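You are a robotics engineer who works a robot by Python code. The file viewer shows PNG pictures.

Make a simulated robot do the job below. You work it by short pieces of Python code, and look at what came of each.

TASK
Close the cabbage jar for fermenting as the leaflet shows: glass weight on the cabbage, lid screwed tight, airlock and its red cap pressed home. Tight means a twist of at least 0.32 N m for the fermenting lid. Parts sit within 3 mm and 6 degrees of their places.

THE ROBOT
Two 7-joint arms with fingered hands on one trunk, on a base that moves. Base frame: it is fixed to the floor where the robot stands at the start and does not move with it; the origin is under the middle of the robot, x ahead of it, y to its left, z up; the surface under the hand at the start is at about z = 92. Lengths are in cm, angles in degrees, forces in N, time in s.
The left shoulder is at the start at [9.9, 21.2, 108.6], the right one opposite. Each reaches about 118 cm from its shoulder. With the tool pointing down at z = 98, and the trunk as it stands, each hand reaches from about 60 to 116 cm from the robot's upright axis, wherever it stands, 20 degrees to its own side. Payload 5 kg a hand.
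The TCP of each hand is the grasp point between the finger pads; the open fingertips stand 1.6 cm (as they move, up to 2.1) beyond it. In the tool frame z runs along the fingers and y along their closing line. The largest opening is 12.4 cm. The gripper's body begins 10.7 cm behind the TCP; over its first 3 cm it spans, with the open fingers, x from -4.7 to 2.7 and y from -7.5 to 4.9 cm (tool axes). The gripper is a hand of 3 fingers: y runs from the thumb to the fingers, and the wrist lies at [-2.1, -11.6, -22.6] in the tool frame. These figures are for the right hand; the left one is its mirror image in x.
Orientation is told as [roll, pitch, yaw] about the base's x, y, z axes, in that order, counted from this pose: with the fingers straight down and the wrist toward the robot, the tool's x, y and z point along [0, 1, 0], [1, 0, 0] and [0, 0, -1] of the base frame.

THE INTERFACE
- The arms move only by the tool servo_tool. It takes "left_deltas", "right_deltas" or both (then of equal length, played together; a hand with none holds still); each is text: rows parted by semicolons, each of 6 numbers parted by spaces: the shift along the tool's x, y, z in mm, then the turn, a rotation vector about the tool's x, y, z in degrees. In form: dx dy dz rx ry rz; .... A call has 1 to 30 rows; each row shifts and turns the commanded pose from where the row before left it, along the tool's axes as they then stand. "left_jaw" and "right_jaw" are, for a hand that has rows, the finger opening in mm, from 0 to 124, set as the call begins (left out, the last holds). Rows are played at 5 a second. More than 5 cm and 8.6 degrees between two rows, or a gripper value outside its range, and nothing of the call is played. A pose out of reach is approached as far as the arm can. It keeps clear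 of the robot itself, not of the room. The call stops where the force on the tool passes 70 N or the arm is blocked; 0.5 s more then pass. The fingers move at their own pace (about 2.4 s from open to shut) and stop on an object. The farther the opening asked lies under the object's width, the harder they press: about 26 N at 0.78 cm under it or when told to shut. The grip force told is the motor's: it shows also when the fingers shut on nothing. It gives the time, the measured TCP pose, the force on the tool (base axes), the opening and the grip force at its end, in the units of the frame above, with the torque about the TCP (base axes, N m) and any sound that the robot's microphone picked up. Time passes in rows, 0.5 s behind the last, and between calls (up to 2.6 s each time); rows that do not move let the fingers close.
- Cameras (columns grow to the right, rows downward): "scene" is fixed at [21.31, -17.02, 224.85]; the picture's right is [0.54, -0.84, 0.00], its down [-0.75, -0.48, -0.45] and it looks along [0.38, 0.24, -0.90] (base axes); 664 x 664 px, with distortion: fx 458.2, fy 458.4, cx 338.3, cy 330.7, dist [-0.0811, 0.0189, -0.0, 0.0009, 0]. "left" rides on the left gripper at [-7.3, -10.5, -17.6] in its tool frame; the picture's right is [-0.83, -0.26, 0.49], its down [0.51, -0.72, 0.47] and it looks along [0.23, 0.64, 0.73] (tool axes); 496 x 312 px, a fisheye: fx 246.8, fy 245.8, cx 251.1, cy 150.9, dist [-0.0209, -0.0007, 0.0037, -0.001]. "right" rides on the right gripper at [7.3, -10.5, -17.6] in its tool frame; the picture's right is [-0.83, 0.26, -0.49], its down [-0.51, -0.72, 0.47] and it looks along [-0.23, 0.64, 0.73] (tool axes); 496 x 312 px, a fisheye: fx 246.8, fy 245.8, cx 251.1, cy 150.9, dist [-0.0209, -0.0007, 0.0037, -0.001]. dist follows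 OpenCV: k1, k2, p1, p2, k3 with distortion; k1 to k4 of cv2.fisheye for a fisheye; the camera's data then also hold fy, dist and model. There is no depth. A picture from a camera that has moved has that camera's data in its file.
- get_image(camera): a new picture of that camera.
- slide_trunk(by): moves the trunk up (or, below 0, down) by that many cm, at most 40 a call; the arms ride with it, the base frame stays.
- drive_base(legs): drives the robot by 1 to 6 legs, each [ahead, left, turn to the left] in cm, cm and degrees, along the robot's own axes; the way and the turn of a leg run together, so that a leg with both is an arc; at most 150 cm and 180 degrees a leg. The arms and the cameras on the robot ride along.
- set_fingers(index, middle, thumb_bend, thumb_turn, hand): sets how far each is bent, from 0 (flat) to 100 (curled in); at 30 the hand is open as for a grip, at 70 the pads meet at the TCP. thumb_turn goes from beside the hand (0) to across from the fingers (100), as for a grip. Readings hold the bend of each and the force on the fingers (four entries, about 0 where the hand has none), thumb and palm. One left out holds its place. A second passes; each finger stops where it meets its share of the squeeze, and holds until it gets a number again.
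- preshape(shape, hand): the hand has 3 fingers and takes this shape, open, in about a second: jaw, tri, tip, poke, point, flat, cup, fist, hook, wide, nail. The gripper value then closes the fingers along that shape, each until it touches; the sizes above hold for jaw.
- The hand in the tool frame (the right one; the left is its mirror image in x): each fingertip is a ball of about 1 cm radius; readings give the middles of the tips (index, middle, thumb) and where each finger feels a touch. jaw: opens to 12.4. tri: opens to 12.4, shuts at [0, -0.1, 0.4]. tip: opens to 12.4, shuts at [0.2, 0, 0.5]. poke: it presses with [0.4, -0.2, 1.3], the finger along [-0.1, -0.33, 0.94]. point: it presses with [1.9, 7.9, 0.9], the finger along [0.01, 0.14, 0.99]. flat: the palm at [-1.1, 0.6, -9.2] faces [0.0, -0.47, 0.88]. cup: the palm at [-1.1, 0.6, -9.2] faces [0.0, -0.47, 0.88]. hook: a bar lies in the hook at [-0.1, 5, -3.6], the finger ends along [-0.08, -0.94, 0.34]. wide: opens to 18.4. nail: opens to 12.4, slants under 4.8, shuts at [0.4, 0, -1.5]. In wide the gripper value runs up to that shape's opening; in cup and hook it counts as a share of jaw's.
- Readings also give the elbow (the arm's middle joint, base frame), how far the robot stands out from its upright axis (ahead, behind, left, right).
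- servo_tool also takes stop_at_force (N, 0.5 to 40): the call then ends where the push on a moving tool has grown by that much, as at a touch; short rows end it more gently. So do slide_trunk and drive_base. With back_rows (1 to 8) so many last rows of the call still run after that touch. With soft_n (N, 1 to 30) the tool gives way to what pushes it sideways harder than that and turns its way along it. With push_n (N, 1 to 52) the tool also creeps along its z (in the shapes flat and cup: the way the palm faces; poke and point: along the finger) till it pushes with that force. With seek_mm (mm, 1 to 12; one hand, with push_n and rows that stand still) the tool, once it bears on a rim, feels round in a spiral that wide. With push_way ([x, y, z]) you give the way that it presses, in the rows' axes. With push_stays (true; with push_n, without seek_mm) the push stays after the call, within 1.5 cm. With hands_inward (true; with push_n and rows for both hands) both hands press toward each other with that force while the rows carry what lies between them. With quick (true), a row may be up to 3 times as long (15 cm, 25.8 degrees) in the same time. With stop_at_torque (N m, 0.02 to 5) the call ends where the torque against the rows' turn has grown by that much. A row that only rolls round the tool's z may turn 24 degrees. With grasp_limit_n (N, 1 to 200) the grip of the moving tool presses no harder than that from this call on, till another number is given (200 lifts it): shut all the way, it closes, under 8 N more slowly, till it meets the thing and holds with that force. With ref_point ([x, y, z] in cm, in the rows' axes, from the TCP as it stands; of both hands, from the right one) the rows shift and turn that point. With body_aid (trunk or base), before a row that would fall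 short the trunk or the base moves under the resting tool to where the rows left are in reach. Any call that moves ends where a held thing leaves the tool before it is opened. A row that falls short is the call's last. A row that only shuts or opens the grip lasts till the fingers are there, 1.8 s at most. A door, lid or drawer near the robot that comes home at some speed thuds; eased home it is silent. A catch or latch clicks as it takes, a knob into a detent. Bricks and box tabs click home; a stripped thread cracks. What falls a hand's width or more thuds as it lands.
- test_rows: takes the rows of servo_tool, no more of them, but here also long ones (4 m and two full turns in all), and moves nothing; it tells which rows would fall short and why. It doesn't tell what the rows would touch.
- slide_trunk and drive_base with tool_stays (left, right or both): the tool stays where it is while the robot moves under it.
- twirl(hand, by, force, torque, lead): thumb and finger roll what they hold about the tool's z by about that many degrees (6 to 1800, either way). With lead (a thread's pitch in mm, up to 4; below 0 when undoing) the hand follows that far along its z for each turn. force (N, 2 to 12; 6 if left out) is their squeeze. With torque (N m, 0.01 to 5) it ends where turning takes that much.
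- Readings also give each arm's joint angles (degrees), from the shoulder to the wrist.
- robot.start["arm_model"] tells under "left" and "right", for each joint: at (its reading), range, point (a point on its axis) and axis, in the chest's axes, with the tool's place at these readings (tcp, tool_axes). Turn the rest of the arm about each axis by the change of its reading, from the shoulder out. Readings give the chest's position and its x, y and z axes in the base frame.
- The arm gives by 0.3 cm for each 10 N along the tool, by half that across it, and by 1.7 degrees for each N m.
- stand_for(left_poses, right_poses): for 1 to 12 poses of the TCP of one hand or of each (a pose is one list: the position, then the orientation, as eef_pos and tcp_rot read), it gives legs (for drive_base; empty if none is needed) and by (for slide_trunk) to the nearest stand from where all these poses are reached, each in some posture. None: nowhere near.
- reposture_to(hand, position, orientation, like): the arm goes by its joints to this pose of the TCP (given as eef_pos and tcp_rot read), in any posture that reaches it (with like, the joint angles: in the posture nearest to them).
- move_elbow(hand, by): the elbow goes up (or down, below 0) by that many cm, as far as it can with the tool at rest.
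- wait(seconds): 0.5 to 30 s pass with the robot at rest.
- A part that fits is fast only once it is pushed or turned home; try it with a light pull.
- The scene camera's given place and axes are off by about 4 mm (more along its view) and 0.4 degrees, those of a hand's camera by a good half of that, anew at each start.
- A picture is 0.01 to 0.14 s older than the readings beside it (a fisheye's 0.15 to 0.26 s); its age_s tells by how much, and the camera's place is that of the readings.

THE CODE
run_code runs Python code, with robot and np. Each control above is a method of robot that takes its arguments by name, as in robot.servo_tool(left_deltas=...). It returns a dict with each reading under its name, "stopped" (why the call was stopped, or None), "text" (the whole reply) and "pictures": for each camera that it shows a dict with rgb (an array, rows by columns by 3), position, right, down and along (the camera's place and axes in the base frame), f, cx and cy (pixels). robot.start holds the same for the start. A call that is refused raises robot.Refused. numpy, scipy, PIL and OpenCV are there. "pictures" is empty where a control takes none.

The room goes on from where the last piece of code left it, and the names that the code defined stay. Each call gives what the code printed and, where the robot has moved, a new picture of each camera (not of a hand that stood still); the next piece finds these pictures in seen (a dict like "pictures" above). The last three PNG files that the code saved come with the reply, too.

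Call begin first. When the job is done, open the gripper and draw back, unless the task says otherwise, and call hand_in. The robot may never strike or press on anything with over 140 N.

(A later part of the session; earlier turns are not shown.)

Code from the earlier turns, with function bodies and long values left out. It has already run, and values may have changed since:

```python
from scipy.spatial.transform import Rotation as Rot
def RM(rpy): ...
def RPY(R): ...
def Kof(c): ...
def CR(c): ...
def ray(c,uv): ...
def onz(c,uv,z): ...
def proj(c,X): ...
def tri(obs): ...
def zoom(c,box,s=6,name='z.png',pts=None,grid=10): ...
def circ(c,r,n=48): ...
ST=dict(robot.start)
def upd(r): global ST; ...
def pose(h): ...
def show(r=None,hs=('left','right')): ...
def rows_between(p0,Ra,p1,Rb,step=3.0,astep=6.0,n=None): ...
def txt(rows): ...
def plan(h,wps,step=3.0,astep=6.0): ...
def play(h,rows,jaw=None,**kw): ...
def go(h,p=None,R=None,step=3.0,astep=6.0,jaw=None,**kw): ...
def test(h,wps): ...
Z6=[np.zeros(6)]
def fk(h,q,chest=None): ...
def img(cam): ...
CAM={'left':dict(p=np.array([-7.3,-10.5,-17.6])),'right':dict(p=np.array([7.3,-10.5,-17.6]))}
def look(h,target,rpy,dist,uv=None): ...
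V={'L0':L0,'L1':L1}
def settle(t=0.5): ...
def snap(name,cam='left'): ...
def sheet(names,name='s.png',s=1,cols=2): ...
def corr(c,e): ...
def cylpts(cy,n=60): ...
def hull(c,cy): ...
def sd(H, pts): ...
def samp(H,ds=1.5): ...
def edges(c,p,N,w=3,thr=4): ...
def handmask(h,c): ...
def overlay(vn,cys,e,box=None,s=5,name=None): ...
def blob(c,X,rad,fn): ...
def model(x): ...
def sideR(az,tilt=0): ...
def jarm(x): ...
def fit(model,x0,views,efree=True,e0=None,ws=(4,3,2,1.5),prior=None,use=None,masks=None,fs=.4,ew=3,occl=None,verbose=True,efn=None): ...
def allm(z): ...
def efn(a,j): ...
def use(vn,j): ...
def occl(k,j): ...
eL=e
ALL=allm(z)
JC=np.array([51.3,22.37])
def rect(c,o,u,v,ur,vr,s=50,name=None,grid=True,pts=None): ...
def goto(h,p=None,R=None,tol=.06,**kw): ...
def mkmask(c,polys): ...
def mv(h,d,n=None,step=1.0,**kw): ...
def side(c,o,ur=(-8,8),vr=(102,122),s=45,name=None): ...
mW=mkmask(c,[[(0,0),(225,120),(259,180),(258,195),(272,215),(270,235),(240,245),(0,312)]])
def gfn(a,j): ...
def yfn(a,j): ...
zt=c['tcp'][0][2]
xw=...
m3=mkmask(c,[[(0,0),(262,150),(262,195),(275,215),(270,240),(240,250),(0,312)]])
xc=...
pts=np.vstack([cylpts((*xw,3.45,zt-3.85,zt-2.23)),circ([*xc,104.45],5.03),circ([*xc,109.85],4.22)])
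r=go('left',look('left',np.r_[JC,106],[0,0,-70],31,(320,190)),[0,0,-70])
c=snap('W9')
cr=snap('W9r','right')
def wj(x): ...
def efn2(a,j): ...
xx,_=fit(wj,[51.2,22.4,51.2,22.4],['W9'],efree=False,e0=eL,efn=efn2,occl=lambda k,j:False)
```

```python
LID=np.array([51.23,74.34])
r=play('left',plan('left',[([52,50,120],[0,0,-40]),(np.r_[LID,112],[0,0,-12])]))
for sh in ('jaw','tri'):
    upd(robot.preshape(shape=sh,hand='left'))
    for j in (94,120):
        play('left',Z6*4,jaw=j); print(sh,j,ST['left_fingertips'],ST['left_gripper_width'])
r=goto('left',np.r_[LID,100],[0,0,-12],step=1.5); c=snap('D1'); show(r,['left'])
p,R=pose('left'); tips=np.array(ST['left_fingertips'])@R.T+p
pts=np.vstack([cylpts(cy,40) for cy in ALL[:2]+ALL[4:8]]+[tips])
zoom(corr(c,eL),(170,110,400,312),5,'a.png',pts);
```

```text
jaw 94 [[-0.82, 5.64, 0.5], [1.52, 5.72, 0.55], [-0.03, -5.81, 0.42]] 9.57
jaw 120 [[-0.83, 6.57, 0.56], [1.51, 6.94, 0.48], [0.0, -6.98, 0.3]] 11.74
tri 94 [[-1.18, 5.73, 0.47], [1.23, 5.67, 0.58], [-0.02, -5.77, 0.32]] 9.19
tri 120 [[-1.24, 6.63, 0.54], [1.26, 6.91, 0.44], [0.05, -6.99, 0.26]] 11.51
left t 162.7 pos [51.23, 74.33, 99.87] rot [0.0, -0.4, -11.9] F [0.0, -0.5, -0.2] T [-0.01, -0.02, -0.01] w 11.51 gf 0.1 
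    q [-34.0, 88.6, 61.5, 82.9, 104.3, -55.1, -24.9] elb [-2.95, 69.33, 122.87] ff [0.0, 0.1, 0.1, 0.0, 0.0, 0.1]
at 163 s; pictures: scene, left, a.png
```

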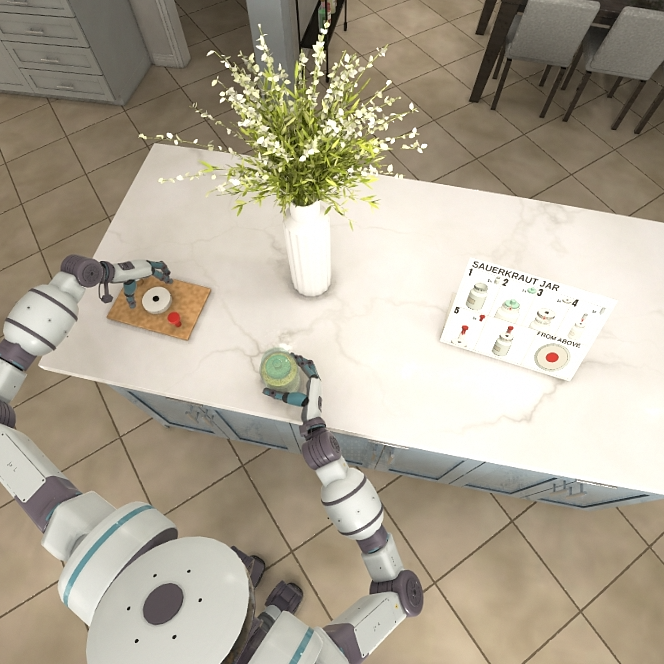

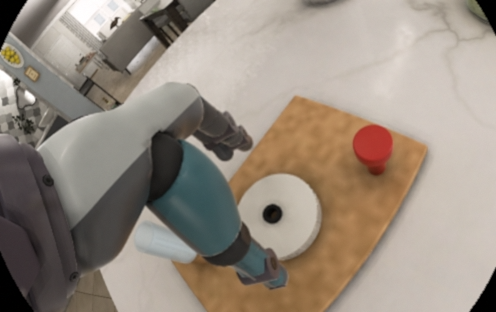

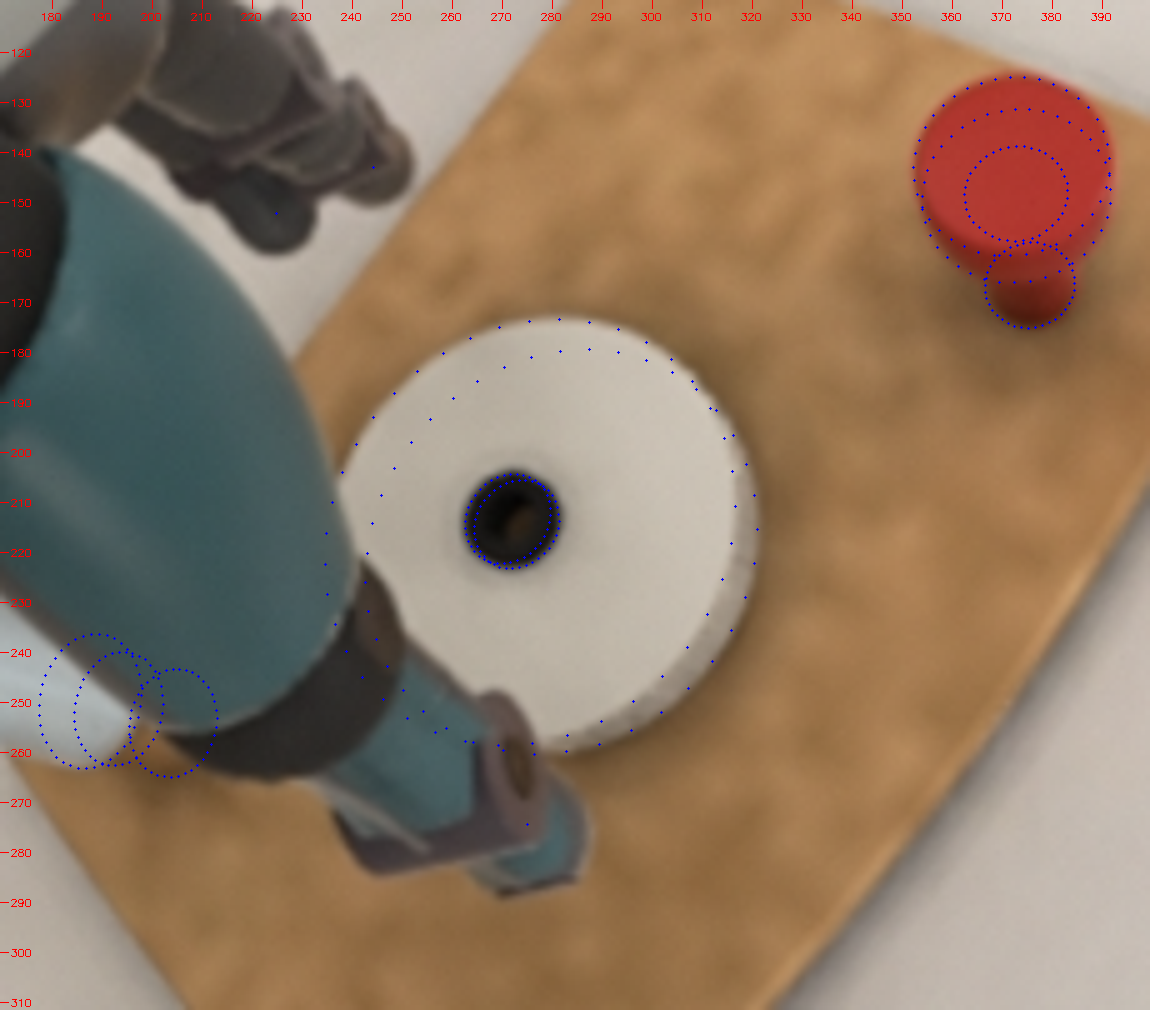

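```python
r=mv('left',[0,0,-3.5],step=.7,stop_at_force=4)
r=mv('left',[0,0,-1.45],step=.2,stop_at_force=3); settle(); show(r,['left'])
r=play('left',Z6*10,jaw=60,grasp_limit_n=15); settle(); show(r,['left']); print(ST['left_mean force'],ST['left_fingertips'],ST.get('left_touch'))
snap('D2')
r=mv('left',[0,0,3],step=.5); r=settle(1); show(r,['left']); print(ST['left_mean force'],ST['left_fingertips'],ST.get('left_touch'))
print([l for l in r['text'].split('\n') if 'allow' in l])
```

```text
left t 167.0 pos [51.38, 74.41, 95.04] rot [-0.2, -0.3, -11.9] F [-0.1, -0.5, -0.3] T [-0.05, 0.02, 0.0] w 11.51 gf 0.1 
    q [-35.9, 89.1, 57.1, 82.4, 106.8, -49.0, -27.1] elb [-2.74, 69.17, 122.4] ff [0.0, 0.1, 0.1, 0.0, 0.0, 0.0]
left t 170.6 pos [51.38, 74.42, 95.03] rot [-0.2, -0.3, -11.9] F [0.5, 0.1, 0.2] T [0.0, 0.0, 0.01] w 8.5 gf 14.7 
    q [-35.9, 89.1, 57.1, 82.4, 106.8, -49.0, -27.1] elb [-2.74, 69.17, 122.4] ff [7.5, 6.6, 0.1, 0.0, 14.3, 0.0]
[0.34, 0.09, -0.2] [[-1.29, 5.58, 0.6], [1.16, 5.58, 0.54], [-0.05, -4.99, 0.34]] [[-1.19, 4.88, 0.5], [0.97, 4.87, 0.57], [0.06, -4.23, 0.41]]
left t 173.7 pos [51.28, 74.35, 98.08] rot [-0.2, -0.3, -11.9] F [0.9, -0.9, -0.8] T [0.0, -0.01, -0.01] w 8.5 gf 14.9 
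    q [-33.4, 88.7, 58.6, 82.8, 105.1, -52.8, -25.6] elb [-2.82, 69.2, 122.55] ff [7.4, 6.8, 0.1, 0.0, 14.3, 0.0]
[-0.19, -0.2, -0.34] [[-1.29, 5.58, 0.6], [1.16, 5.58, 0.54], [-0.05, -4.99, 0.34]] [[-1.2, 4.86, 0.53], [0.99, 4.91, 0.47], [0.03, -4.21, 0.48]]
[]
at 174 s; pictures: scene, left
```

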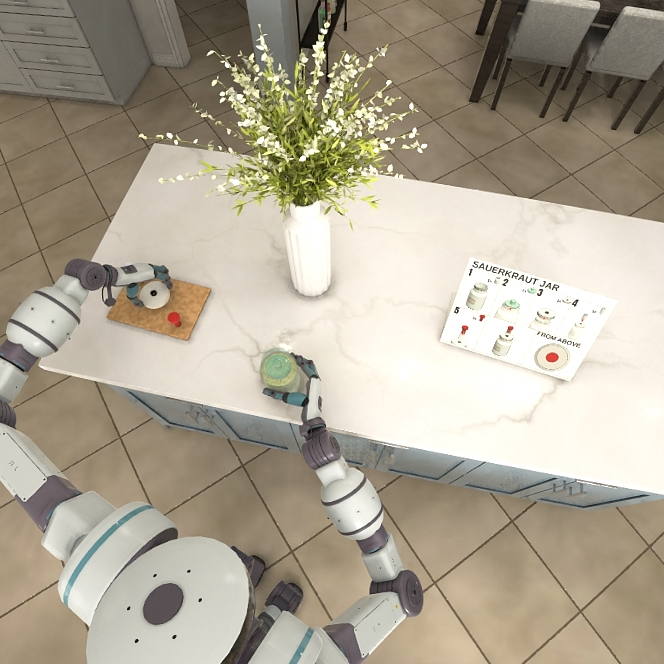

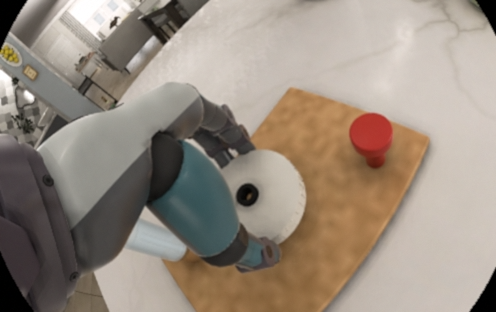

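```python
snap('D3')
r=mv('left',[0,0,9],step=1.5)
JC2=np.array([51.2,22.38])
r=play('left',plan('left',[([52,62,118],None),(np.r_[JC2,118],[0,0,-35])],step=2.5,astep=3))
R=RM([0,0,-35]); off=np.array([-0.08,0.35,0])
r=goto('left',np.r_[JC2,113.5]-R@off,R,step=1); show(r,['left'])
cl=snap('D4');cr=snap('D4r','right'); side(cr,JC,vr=(104,118),s=60,name='a.png');
zoom(cl,(200,120,360,300),6,'b.png');
```

```text
left t 185.1 pos [51.25, 22.7, 113.59] rot [-0.3, -0.4, -34.9] F [0.0, 0.6, -0.6] T [-0.01, 0.01, -0.01] w 8.48 gf 14.8 
    q [-29.6, 112.4, 69.2, 121.9, 92.8, -56.4, 21.1] elb [12.86, 64.3, 133.84] ff [7.5, 6.6, 0.0, 0.0, 14.2, 0.1]
at 186 s; pictures: scene, left, a.png, b.png
```

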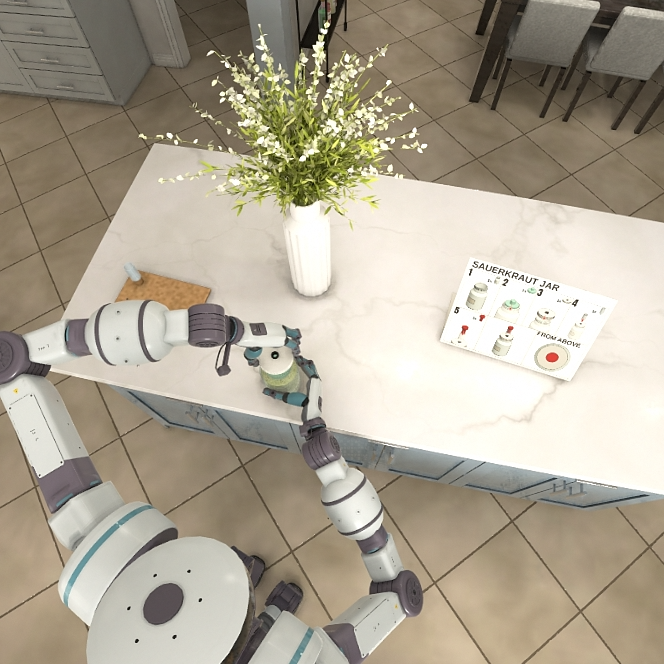

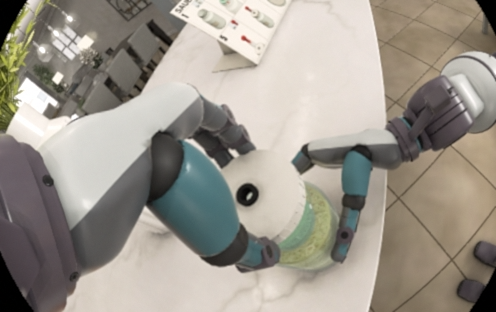

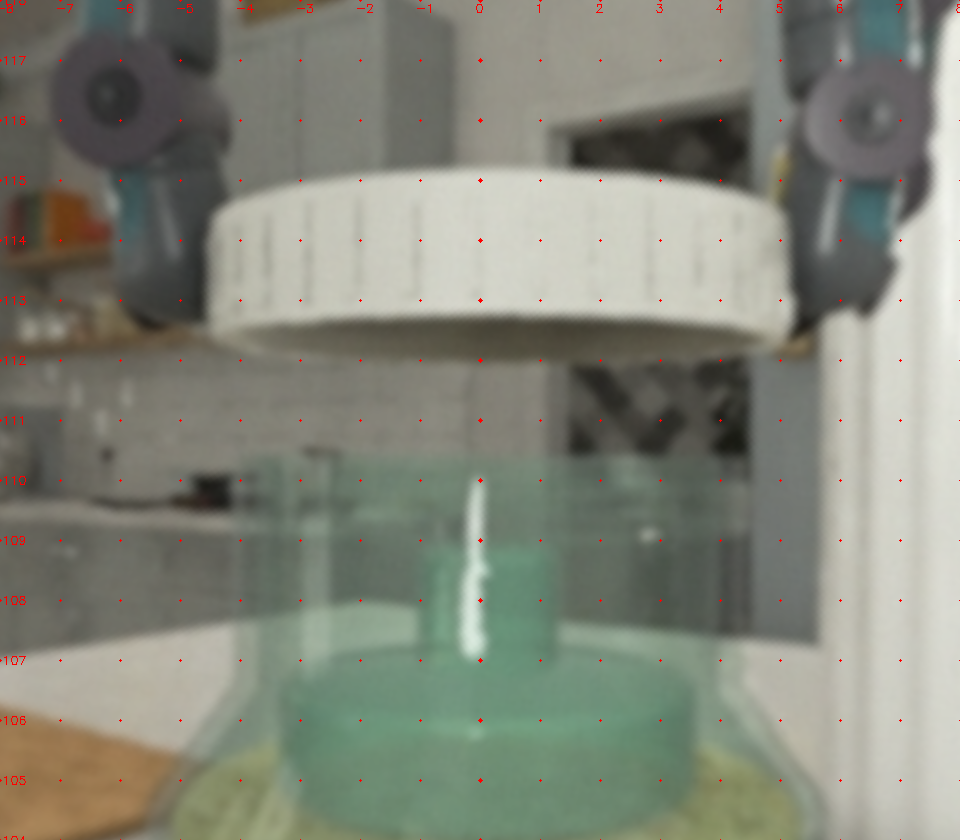

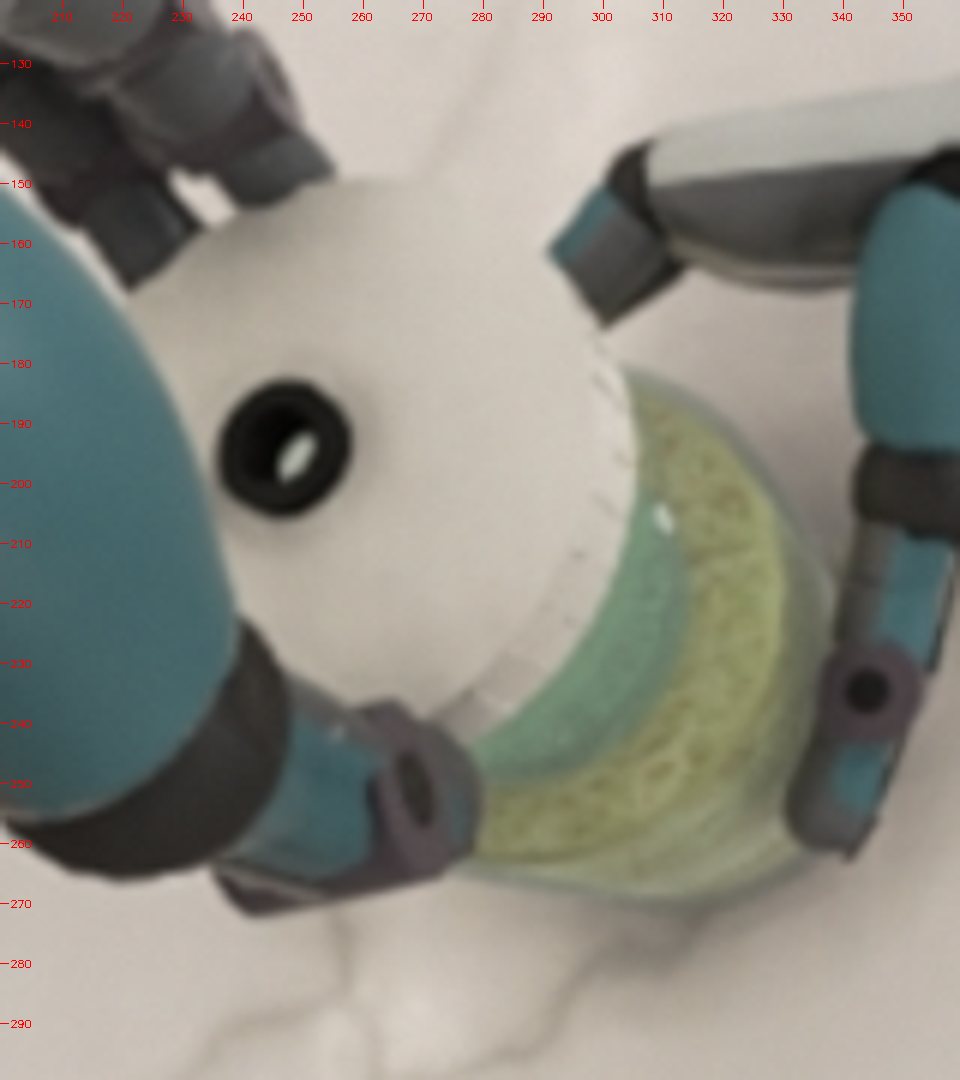

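```python
def turn(h,deg,off=(0,0,0),astep=4,dz=0,**kw):
    # turn about tool z through tool-frame point off; deg>0 = clockwise seen from above
    n=int(np.ceil(abs(deg)/astep)); a=deg/n; Rz=Rot.from_euler('z',a,degrees=True).as_matrix(); o=np.array(off,float)
    d=(o-Rz@o)*10; d[2]+=dz*10/n
    return play(h,[np.r_[d,0,0,a]]*n,**kw)
c=V['D4']; p,R=c['tcp']
mD=mkmask(c,[[(0,0),(256,140),(256,152),(236,160),(222,172),(238,215),(250,232),(282,240),(282,270),(0,312)]])
INS=lambda k,j:(k,j)==(9,9)
xl,_=fit(lambda x:[(x[0],x[1],x[3],x[2]-1.78,x[2]),(x[0],x[1],0.97,x[2],x[2]+.43)],[51.4,22.4,p[2],4.69],['D4'],efree=False,e0=eL,masks={'D4':mD},occl=INS,prior=np.array([.05,.05,.5,20]))
print(xl,'in tool',R.T@(xl[:3]-p))
m4=mkmask(c,[[(0,0),(305,150),(305,185),(316,215),(300,245),(282,252),(282,275),(0,312)]])
xc,_=fit(lambda x:[(x[0],x[1],5.03,104.40,104.45)],[51.2,22.4],['D4'],efree=False,e0=eL,masks={'D4':m4},efn=yfn,ws=(3,2,1.5)); print(xc)
r=turn('left',-90,off=(-.05,.45,0)); settle(); show(r,['left'])
cl=snap('D5');cr=snap('D5r','right'); side(cr,JC,vr=(104,118),s=60,name='a.png');
zoom(cl,(200,120,360,300),6,'b.png');
```

```text
n 116 med 0.131 rms 0.267
[ 51.19  22.49 114.05   4.58] in tool [-0.21  0.07 -0.46]
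n 79 med 0.233 rms 0.44
[51.16 22.5 ]
left t 191.7 pos [51.25, 22.01, 113.53] rot [-0.5, -0.1, 54.6] F [1.3, 0.2, -0.4] T [-0.03, -0.02, 0.01] w 8.51 gf 15.0 
    q [-26.9, 133.4, 65.8, 122.8, 80.8, -100.8, 123.8] elb [24.42, 53.68, 142.77] ff [7.3, 6.4, 0.0, 0.0, 14.0, 0.0]
at 193 s; pictures: scene, left, a.png, b.png
```

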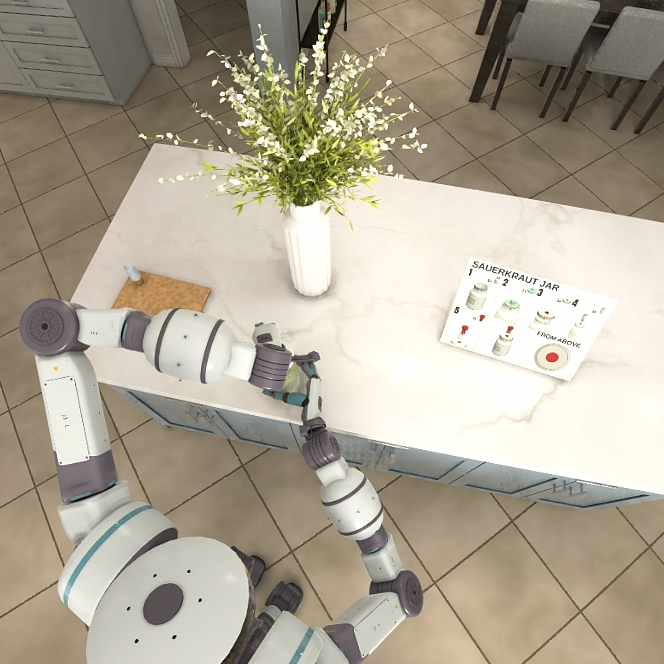

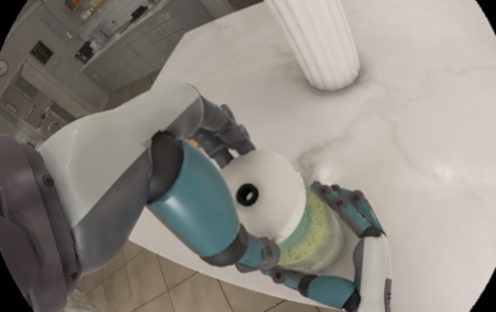

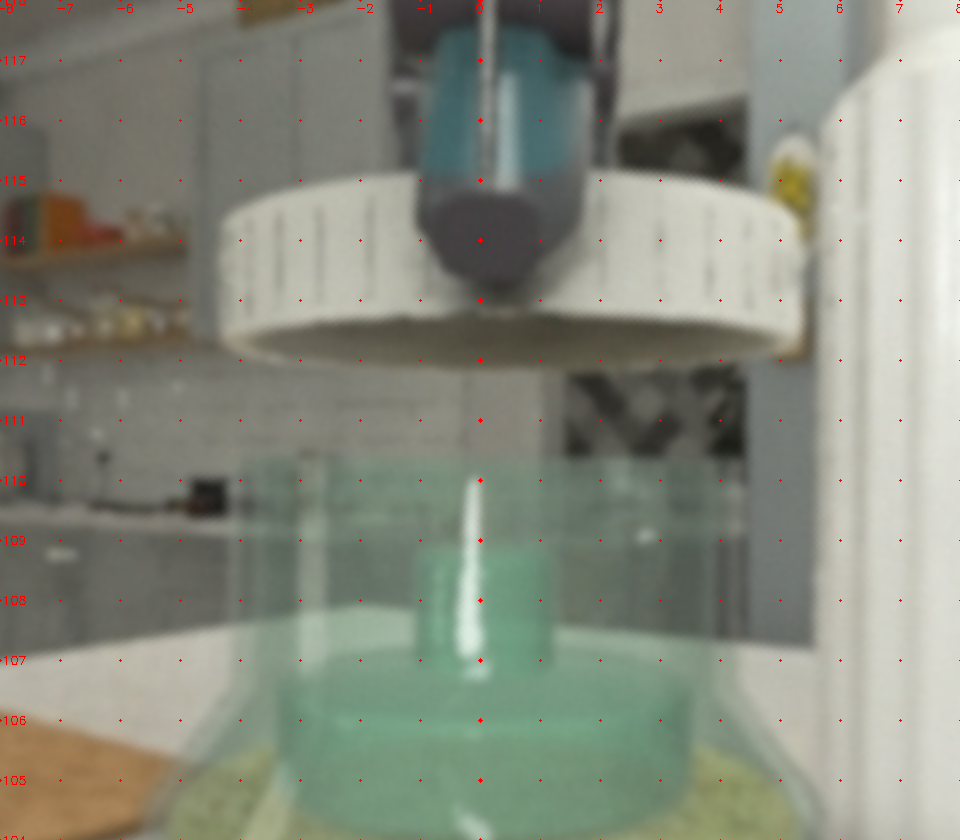

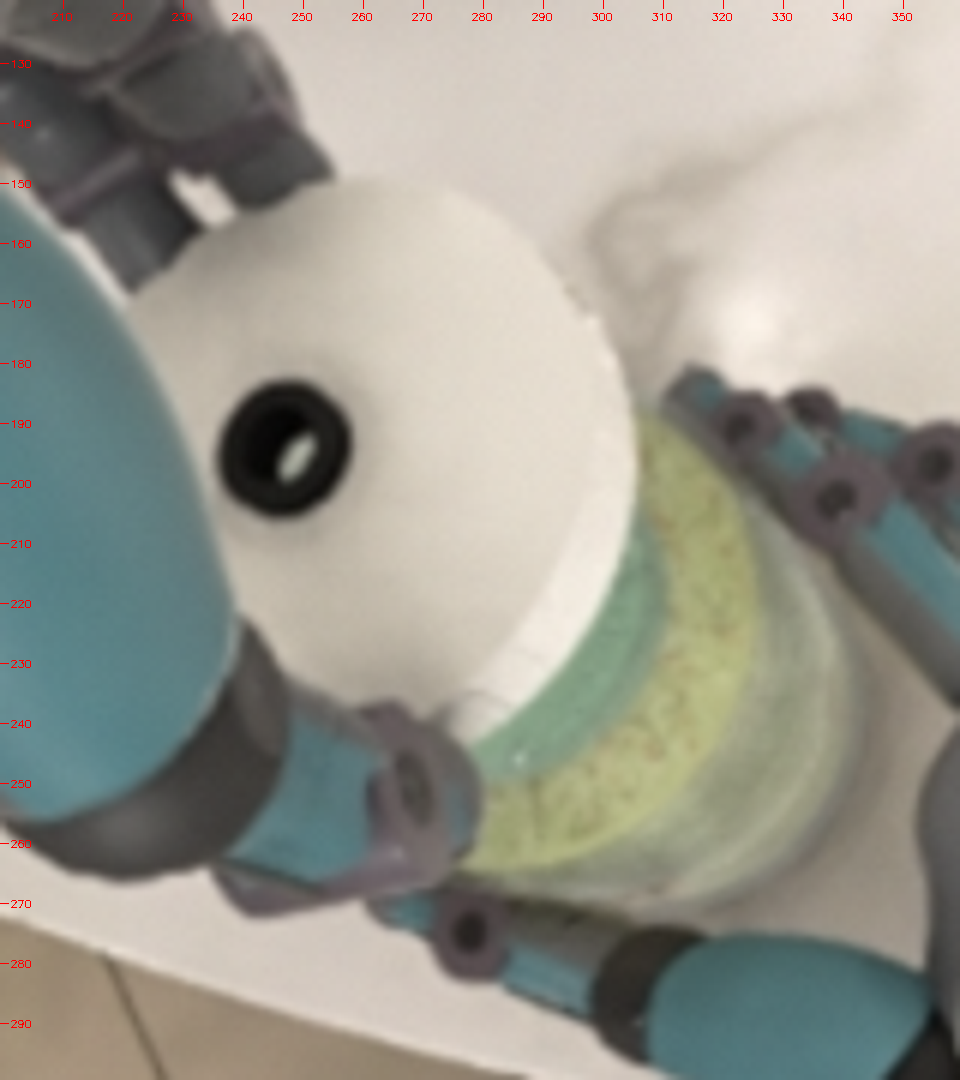

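```python
for vn in ('D4','D5'):
    c=V[vn]; p,R=c['tcp']
    xl,_=fit(lambda x:[(x[0],x[1],x[2],p[2]-1.80,p[2]-.02),(x[0],x[1],0.97,p[2]-.02,p[2]+.41)],[51.4,22.4,4.69],[vn],efree=False,e0=eL,masks={vn:mD},occl=INS)
    xc,_=fit(lambda x:[(x[0],x[1],5.03,104.40,104.45)],[51.2,22.4],[vn],efree=False,e0=eL,masks={vn:m4},efn=yfn,ws=(4,3,2,1.5))
    d=xl[:2]-xc; print(vn,xl,xc,'d',d,'du',d@[.82,-.58],'in tool',R.T@(np.r_[xl[:2],p[2]]-p))
overlay('D5',[(*xl,p[2]-1.8,p[2]-.02),(*xc,5.03,104.4,104.45)],eL,s=7,name='a.png');
```

```text
n 114 med 0.242 rms 0.315
n 79 med 0.233 rms 0.44
D4 [51.53 22.48  4.71] [51.16 22.5 ] d [ 0.38 -0.02] du 0.32061847753656775 in tool [-0.02  0.36  0.  ]
n 126 med 0.193 rms 0.344
n 73 med 0.169 rms 0.276
D5 [51.72 22.38  4.68] [51.34 22.35] d [0.38 0.03] du 0.296670621844582 in tool [-0.16  0.57  0.  ]
at 193 s; pictures: a.png
```

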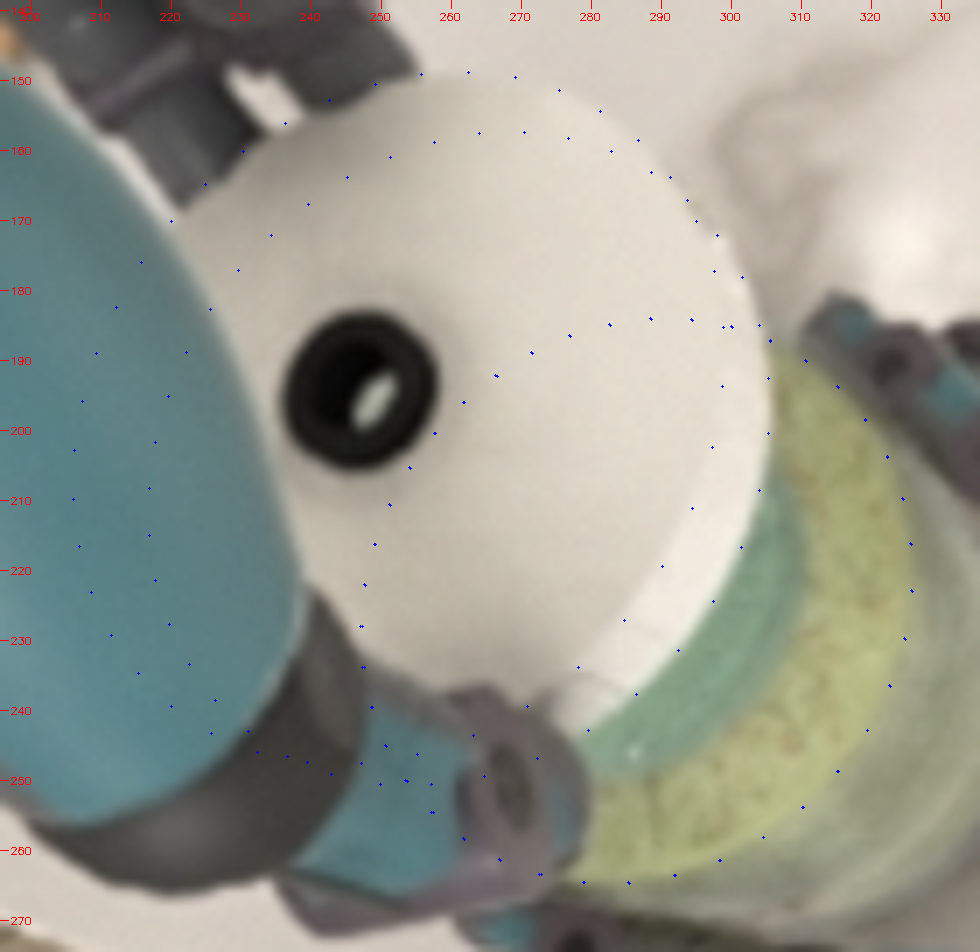

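```python
def tcp_of(c,h='left'):
    R=CR(c)@CAM[h]['R'].T; u,_,vt=np.linalg.svd(R); R=u@vt; return np.array(c['position'])-R@CAM[h]['p'],R
def snap(name,cam='left',wait=True):
    if wait: settle()
    c=img(cam)
    if cam!='scene': c['tcp']=tcp_of(c,cam)
    V[name]=c; return c
def lidjar(vn):
    c=V[vn]; p,R=tcp_of(c)
    xl,_=fit(lambda x:[(x[0],x[1],x[2],p[2]-1.80,p[2]-.02),(x[0],x[1],0.97,p[2]-.02,p[2]+.41)],[*(p+R@[-.1,.45,0])[:2],4.69],[vn],efree=False,e0=eL,masks={vn:mD},occl=INS,verbose=False)
    xc,_=fit(lambda x:[(x[0],x[1],5.03,104.40,104.45)],[51.2,22.4],[vn],efree=False,e0=eL,masks={vn:m4},efn=yfn,ws=(4,3,2,1.5),verbose=False)
    d=xl[:2]-xc; print(vn,xl,xc,'d',d,'du',round(d@[.82,-.58],2),'in tool',R.T@(np.r_[xl[:2],p[2]]-p),RPY(R),p)
r=mv('left',[-0.45,0.15,-1.5],n=4)
cl=snap('D6');cr=snap('D6r','right'); side(cr,JC,vr=(104,118),s=60,name='a.png');
for vn in ('D4','D5','D6'): lidjar(vn)
```

```text
D4 [51.53 22.48  4.71] [51.16 22.5 ] d [ 0.37 -0.02] du 0.32 in tool [-0.15  0.51  0.  ] [ -0.13  -0.37 -35.02] [ 51.2   22.9  113.59]
D5 [51.73 22.44  4.7 ] [51.34 22.35] d [0.38 0.08] du 0.26 in tool [-0.15  0.49  0.  ] [-0.52  0.03 54.54] [ 51.32  22.13 113.45]
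D6 [51.18 22.55  4.7 ] [51.32 22.46] d [-0.14  0.09] du -0.17 in tool [-0.15  0.49  0.  ] [-0.47  0.03 54.57] [ 50.77  22.24 112.11]
at 195 s; pictures: scene, left, a.png
```

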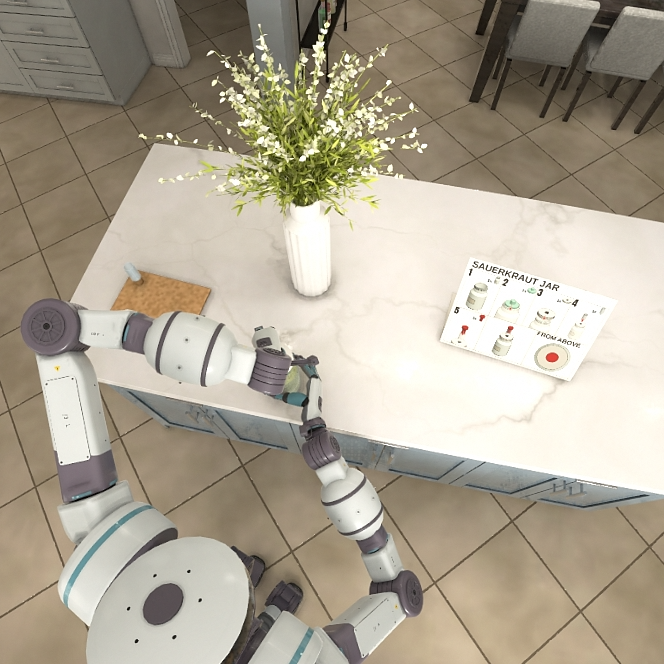

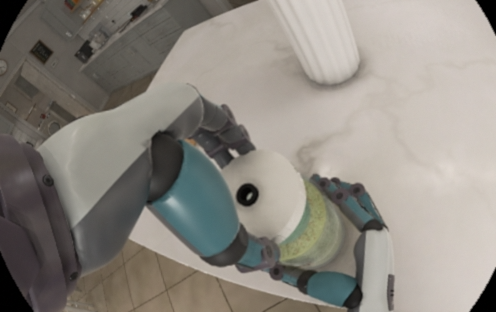

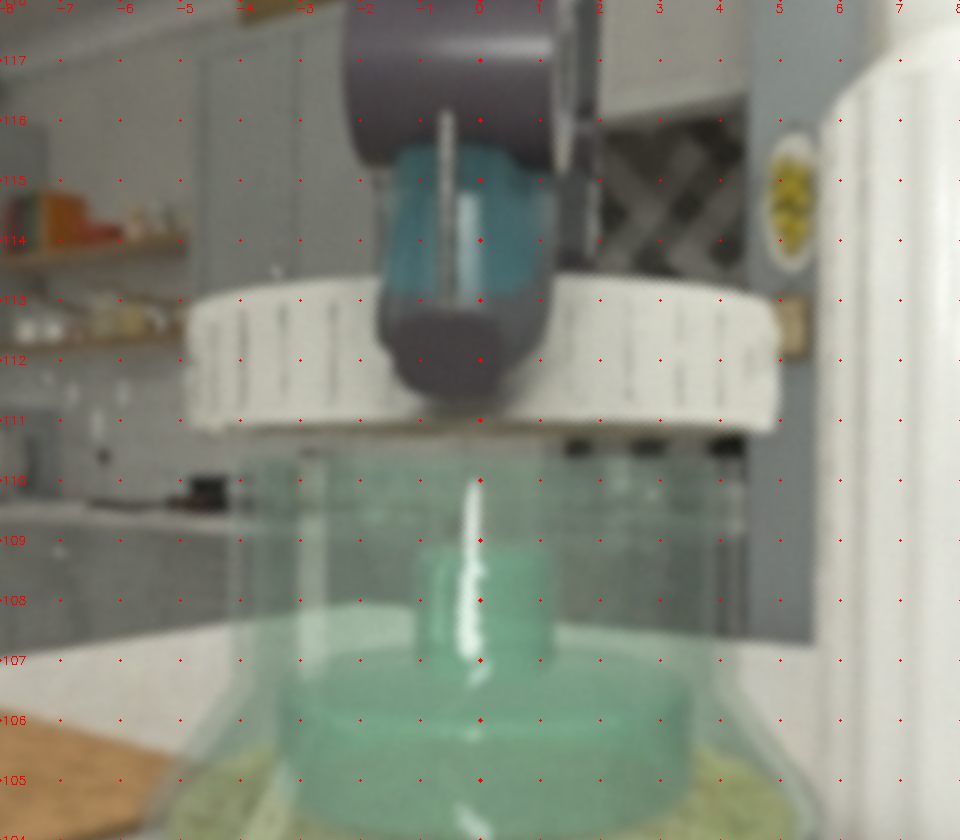

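```python
def extra(r): print([l for l in r['text'].split('\n') if not any(l.startswith(k) for k in ('left_','right_','time','trunk','robot x','stands','chest'))])
r=mv('left',[0.09,0.02,-0.1],n=1)
r=mv('left',[0,0,-2.2],step=.1,stop_at_force=4); extra(r); settle(1); show(r); print(ST['left_mean force'])
cl=snap('D7');cr=snap('D7r','right'); side(cr,JC,vr=(104,118),s=60,name='a.png');lidjar('D7')
```

```text
STOPPED: stopped in row 15 (left hand): the force on the tool changed by as much as was asked; the commanded pose now lies on the row's line, as far along as the tool got
["left joints allow a turn about the tool's z of: [280.0, -60.0]", "stopped in row 15 (left hand): the force on the tool changed by as much as was asked; the commanded pose now lies on the row's line, as far along as the tool got"]
STOPPED: stopped in row 15 (left hand): the force on the tool changed by as much as was asked; the commanded pose now lies on the row's line, as far along as the tool got
left t 200.0 pos [50.91, 22.16, 110.86] rot [-0.3, -0.2, 54.7] F [-0.3, 0.5, 0.8] T [0.14, -0.11, 0.01] w 8.5 gf 14.8 
    q [-28.1, 133.4, 63.9, 124.4, 78.8, -99.4, 126.1] elb [24.41, 53.84, 141.59] ff [7.8, 7.0, 0.0, 0.0, 14.1, 0.1]
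right t 200.0 pos [51.34, 21.97, 100.0] rot [80.1, 0.1, -1.9] F [0.0, 0.2, 0.5] T [0.02, 0.01, 0.01] w 11.24 gf 20.2 
    q [58.8, 22.0, -52.2, 117.7, 17.0, -35.9, 106.7] elb [19.36, -36.7, 85.21] ff [12.3, 4.6, 0.0, 0.0, 17.1, 0.0]
[-0.35, 0.66, 0.67]
D7 [51.2  22.59  4.7 ] [51.2  22.43] d [-0.01  0.16] du -0.1 in tool [-0.17  0.5   0.  ] [-0.47 -0.29 54.56] [ 50.77  22.29 110.83]
at 201 s; pictures: scene, left, a.png
```

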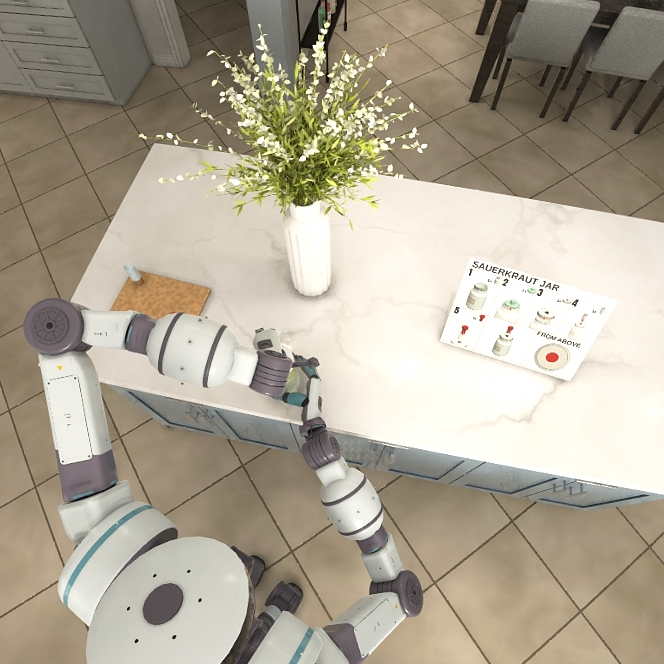

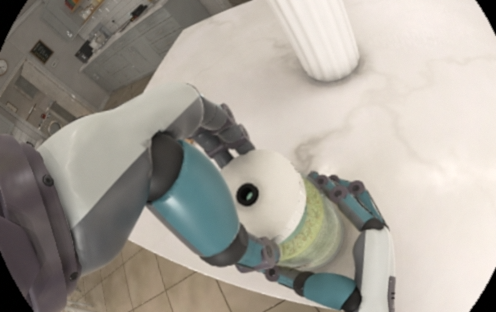

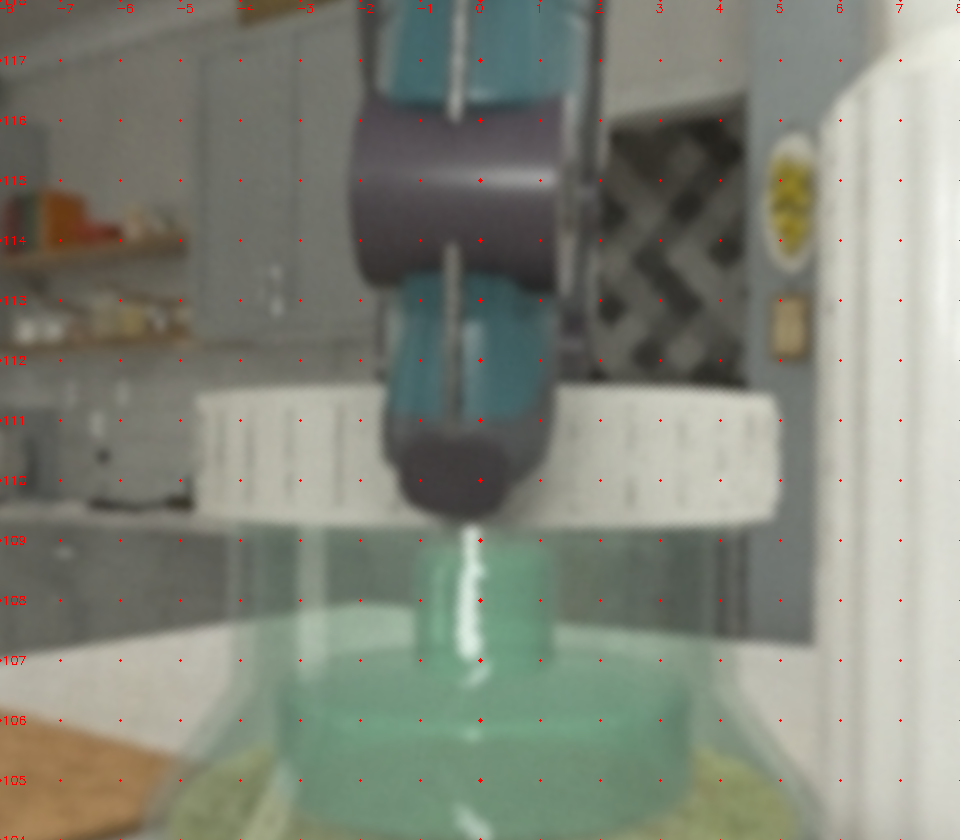

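```python
OFF=(-0.12,0.45,0)
def st():
    print('t',ST['time'],'L',ST['left_eef_pos'],ST['left_tcp_rot'],'F',ST['left_wrist_force'],'T',ST['left_ft_torque'],'w',ST['left_gripper_width'],ST['left_grip_force'],'| R F',ST['right_wrist_force'],'T',ST['right_ft_torque'],'w',ST['right_gripper_width'])
for i in range(4):
    r=turn('left',35,OFF,astep=3.5,push_n=5,stop_at_torque=0.35); st(); extra(r)
    if r['stopped']: break
cl=snap('D8');cr=snap('D8r','right'); side(cr,JC,vr=(104,118),s=60,name='a.png');st()
```

```text
t 203.5 L [50.83, 22.46, 110.91] [-0.4, 0.0, 19.9] F [0.7, 0.3, 4.4] T [0.07, -0.12, 0.08] w 8.35 14.8 | R F [-0.1, 0.3, -0.4] T [0.02, 0.0, 0.0] w 11.24
["left joints allow a turn about the tool's z of: [250.0, -90.0]"]
t 205.9 L [50.97, 22.55, 110.66] [-0.4, -0.3, -15.4] F [0.6, -0.8, 5.3] T [0.01, -0.09, 0.07] w 8.39 15.0 | R F [0.8, -0.2, -0.1] T [0.08, 0.04, -0.01] w 11.24
["left joints allow a turn about the tool's z of: [210.0, -130.0]"]
t 208.3 L [51.07, 22.85, 110.64] [0.1, -0.6, -50.1] F [2.1, -2.7, 1.6] T [-0.08, -0.1, 0.09] w 8.39 15.2 | R F [-1.1, 1.5, -0.6] T [0.03, -0.05, 0.0] w 11.25
["left joints allow a turn about the tool's z of: [180.0, -160.0]"]
t 210.7 L [51.41, 22.83, 110.74] [0.3, -0.5, -85.1] F [-1.4, -0.5, 4.6] T [-0.15, 0.03, 0.07] w 8.38 15.4 | R F [-0.9, 0.0, -1.2] T [0.05, -0.04, -0.01] w 11.25
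["left joints allow a turn about the tool's z of: [140.0, -200.0]"]
t 211.8 L [51.4, 22.83, 110.74] [0.3, -0.5, -85.1] F [0.2, -0.2, 4.5] T [-0.16, 0.0, 0.02] w 8.38 15.3 | R F [-0.3, -0.7, -0.8] T [0.02, -0.01, 0.01] w 11.26
at 212 s; pictures: scene, left, a.png
```

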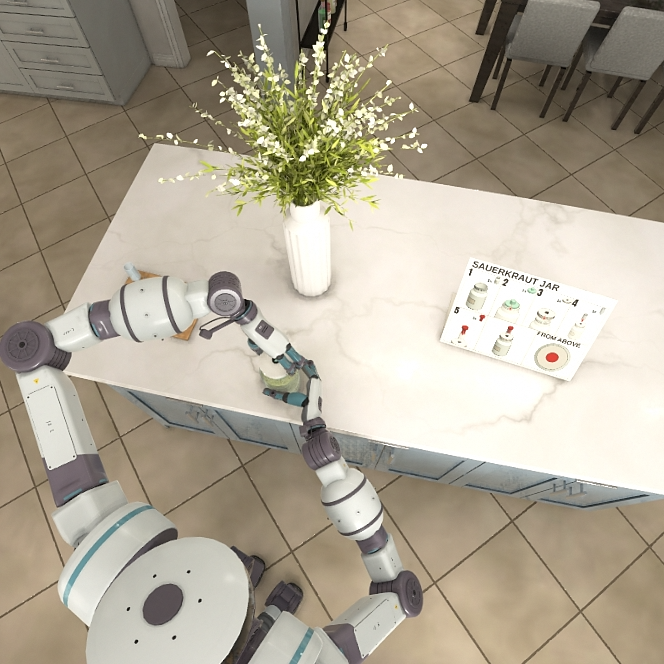

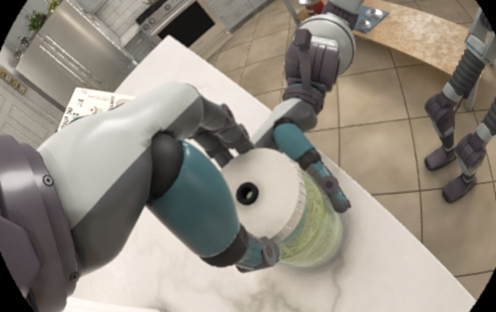

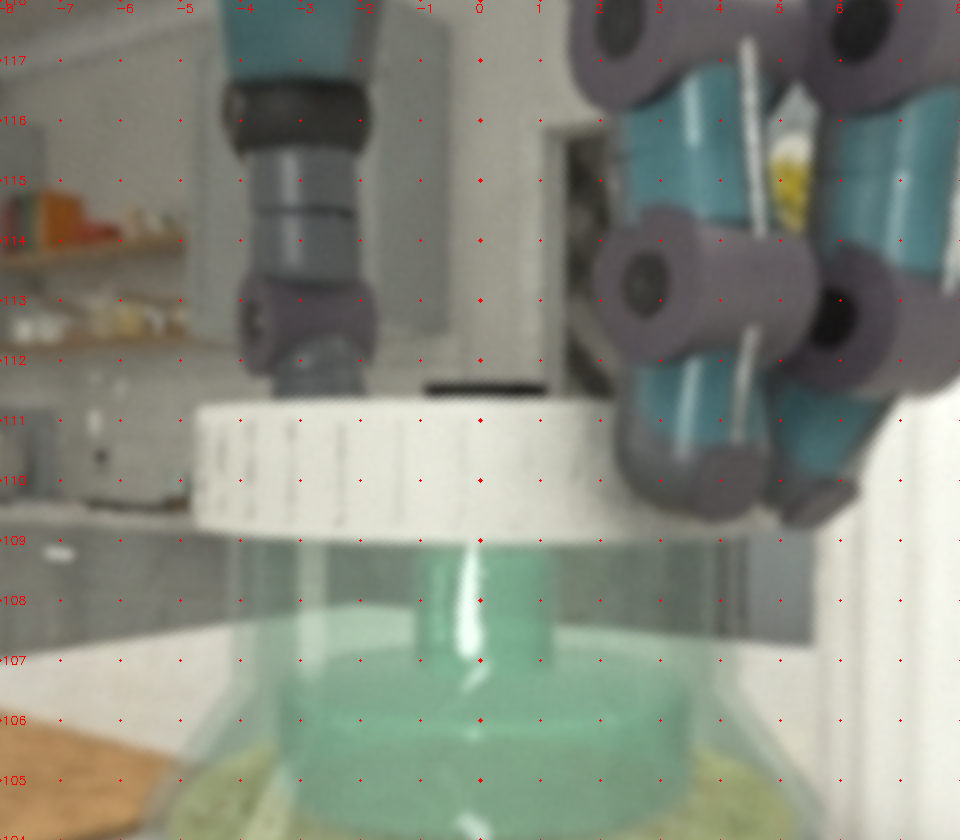

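```python
def regrip(back=140,g=15):
    r=play('left',Z6*5,jaw=122); st()
    r=turn('left',-back,OFF,astep=6,stop_at_force=8); 
    if r['stopped']: return r
    settle(); st()
    r=play('left',Z6*8,jaw=60,grasp_limit_n=g); settle(); st(); print(ST['left_mean force'],ST.get('left_touch'))
    return r
r=regrip()
cl=snap('D9');cr=snap('D9r','right'); side(cr,JC,vr=(104,118),s=60,name='a.png');lidjar('D9')
```

```text
t 214.7 L [51.39, 22.82, 110.75] [0.3, -0.5, -85.1] F [-0.6, 0.1, 0.1] T [0.01, 0.05, 0.01] w 12.17 0.1 | R F [-0.7, -0.1, -0.6] T [0.01, 0.02, 0.02] w 11.29
t 220.4 L [50.9, 22.08, 110.45] [-0.5, 0.2, 54.4] F [0.3, 0.2, 0.1] T [0.01, 0.0, 0.02] w 12.14 0.2 | R F [-0.2, -1.1, -0.8] T [0.05, -0.02, -0.02] w 11.23
t 223.9 L [50.91, 22.1, 110.42] [-0.5, 0.3, 54.4] F [0.4, 0.9, -0.2] T [-0.03, 0.03, -0.03] w 8.68 15.0 | R F [-1.3, -0.4, 0.6] T [-0.02, 0.09, 0.01] w 11.3
[0.49, 1.34, 0.06] [[-1.13, 4.81, 0.5], [1.15, 4.84, 0.51], [0.0, -4.38, 0.37]]
D9 [51.26 22.82  4.79] [51.23 22.44] d [0.02 0.38] du -0.2 in tool [ 0.05  0.68 -0.  ] [-0.33  0.17 54.35] [ 50.9   22.23 110.38]
at 225 s; pictures: scene, left, a.png
```

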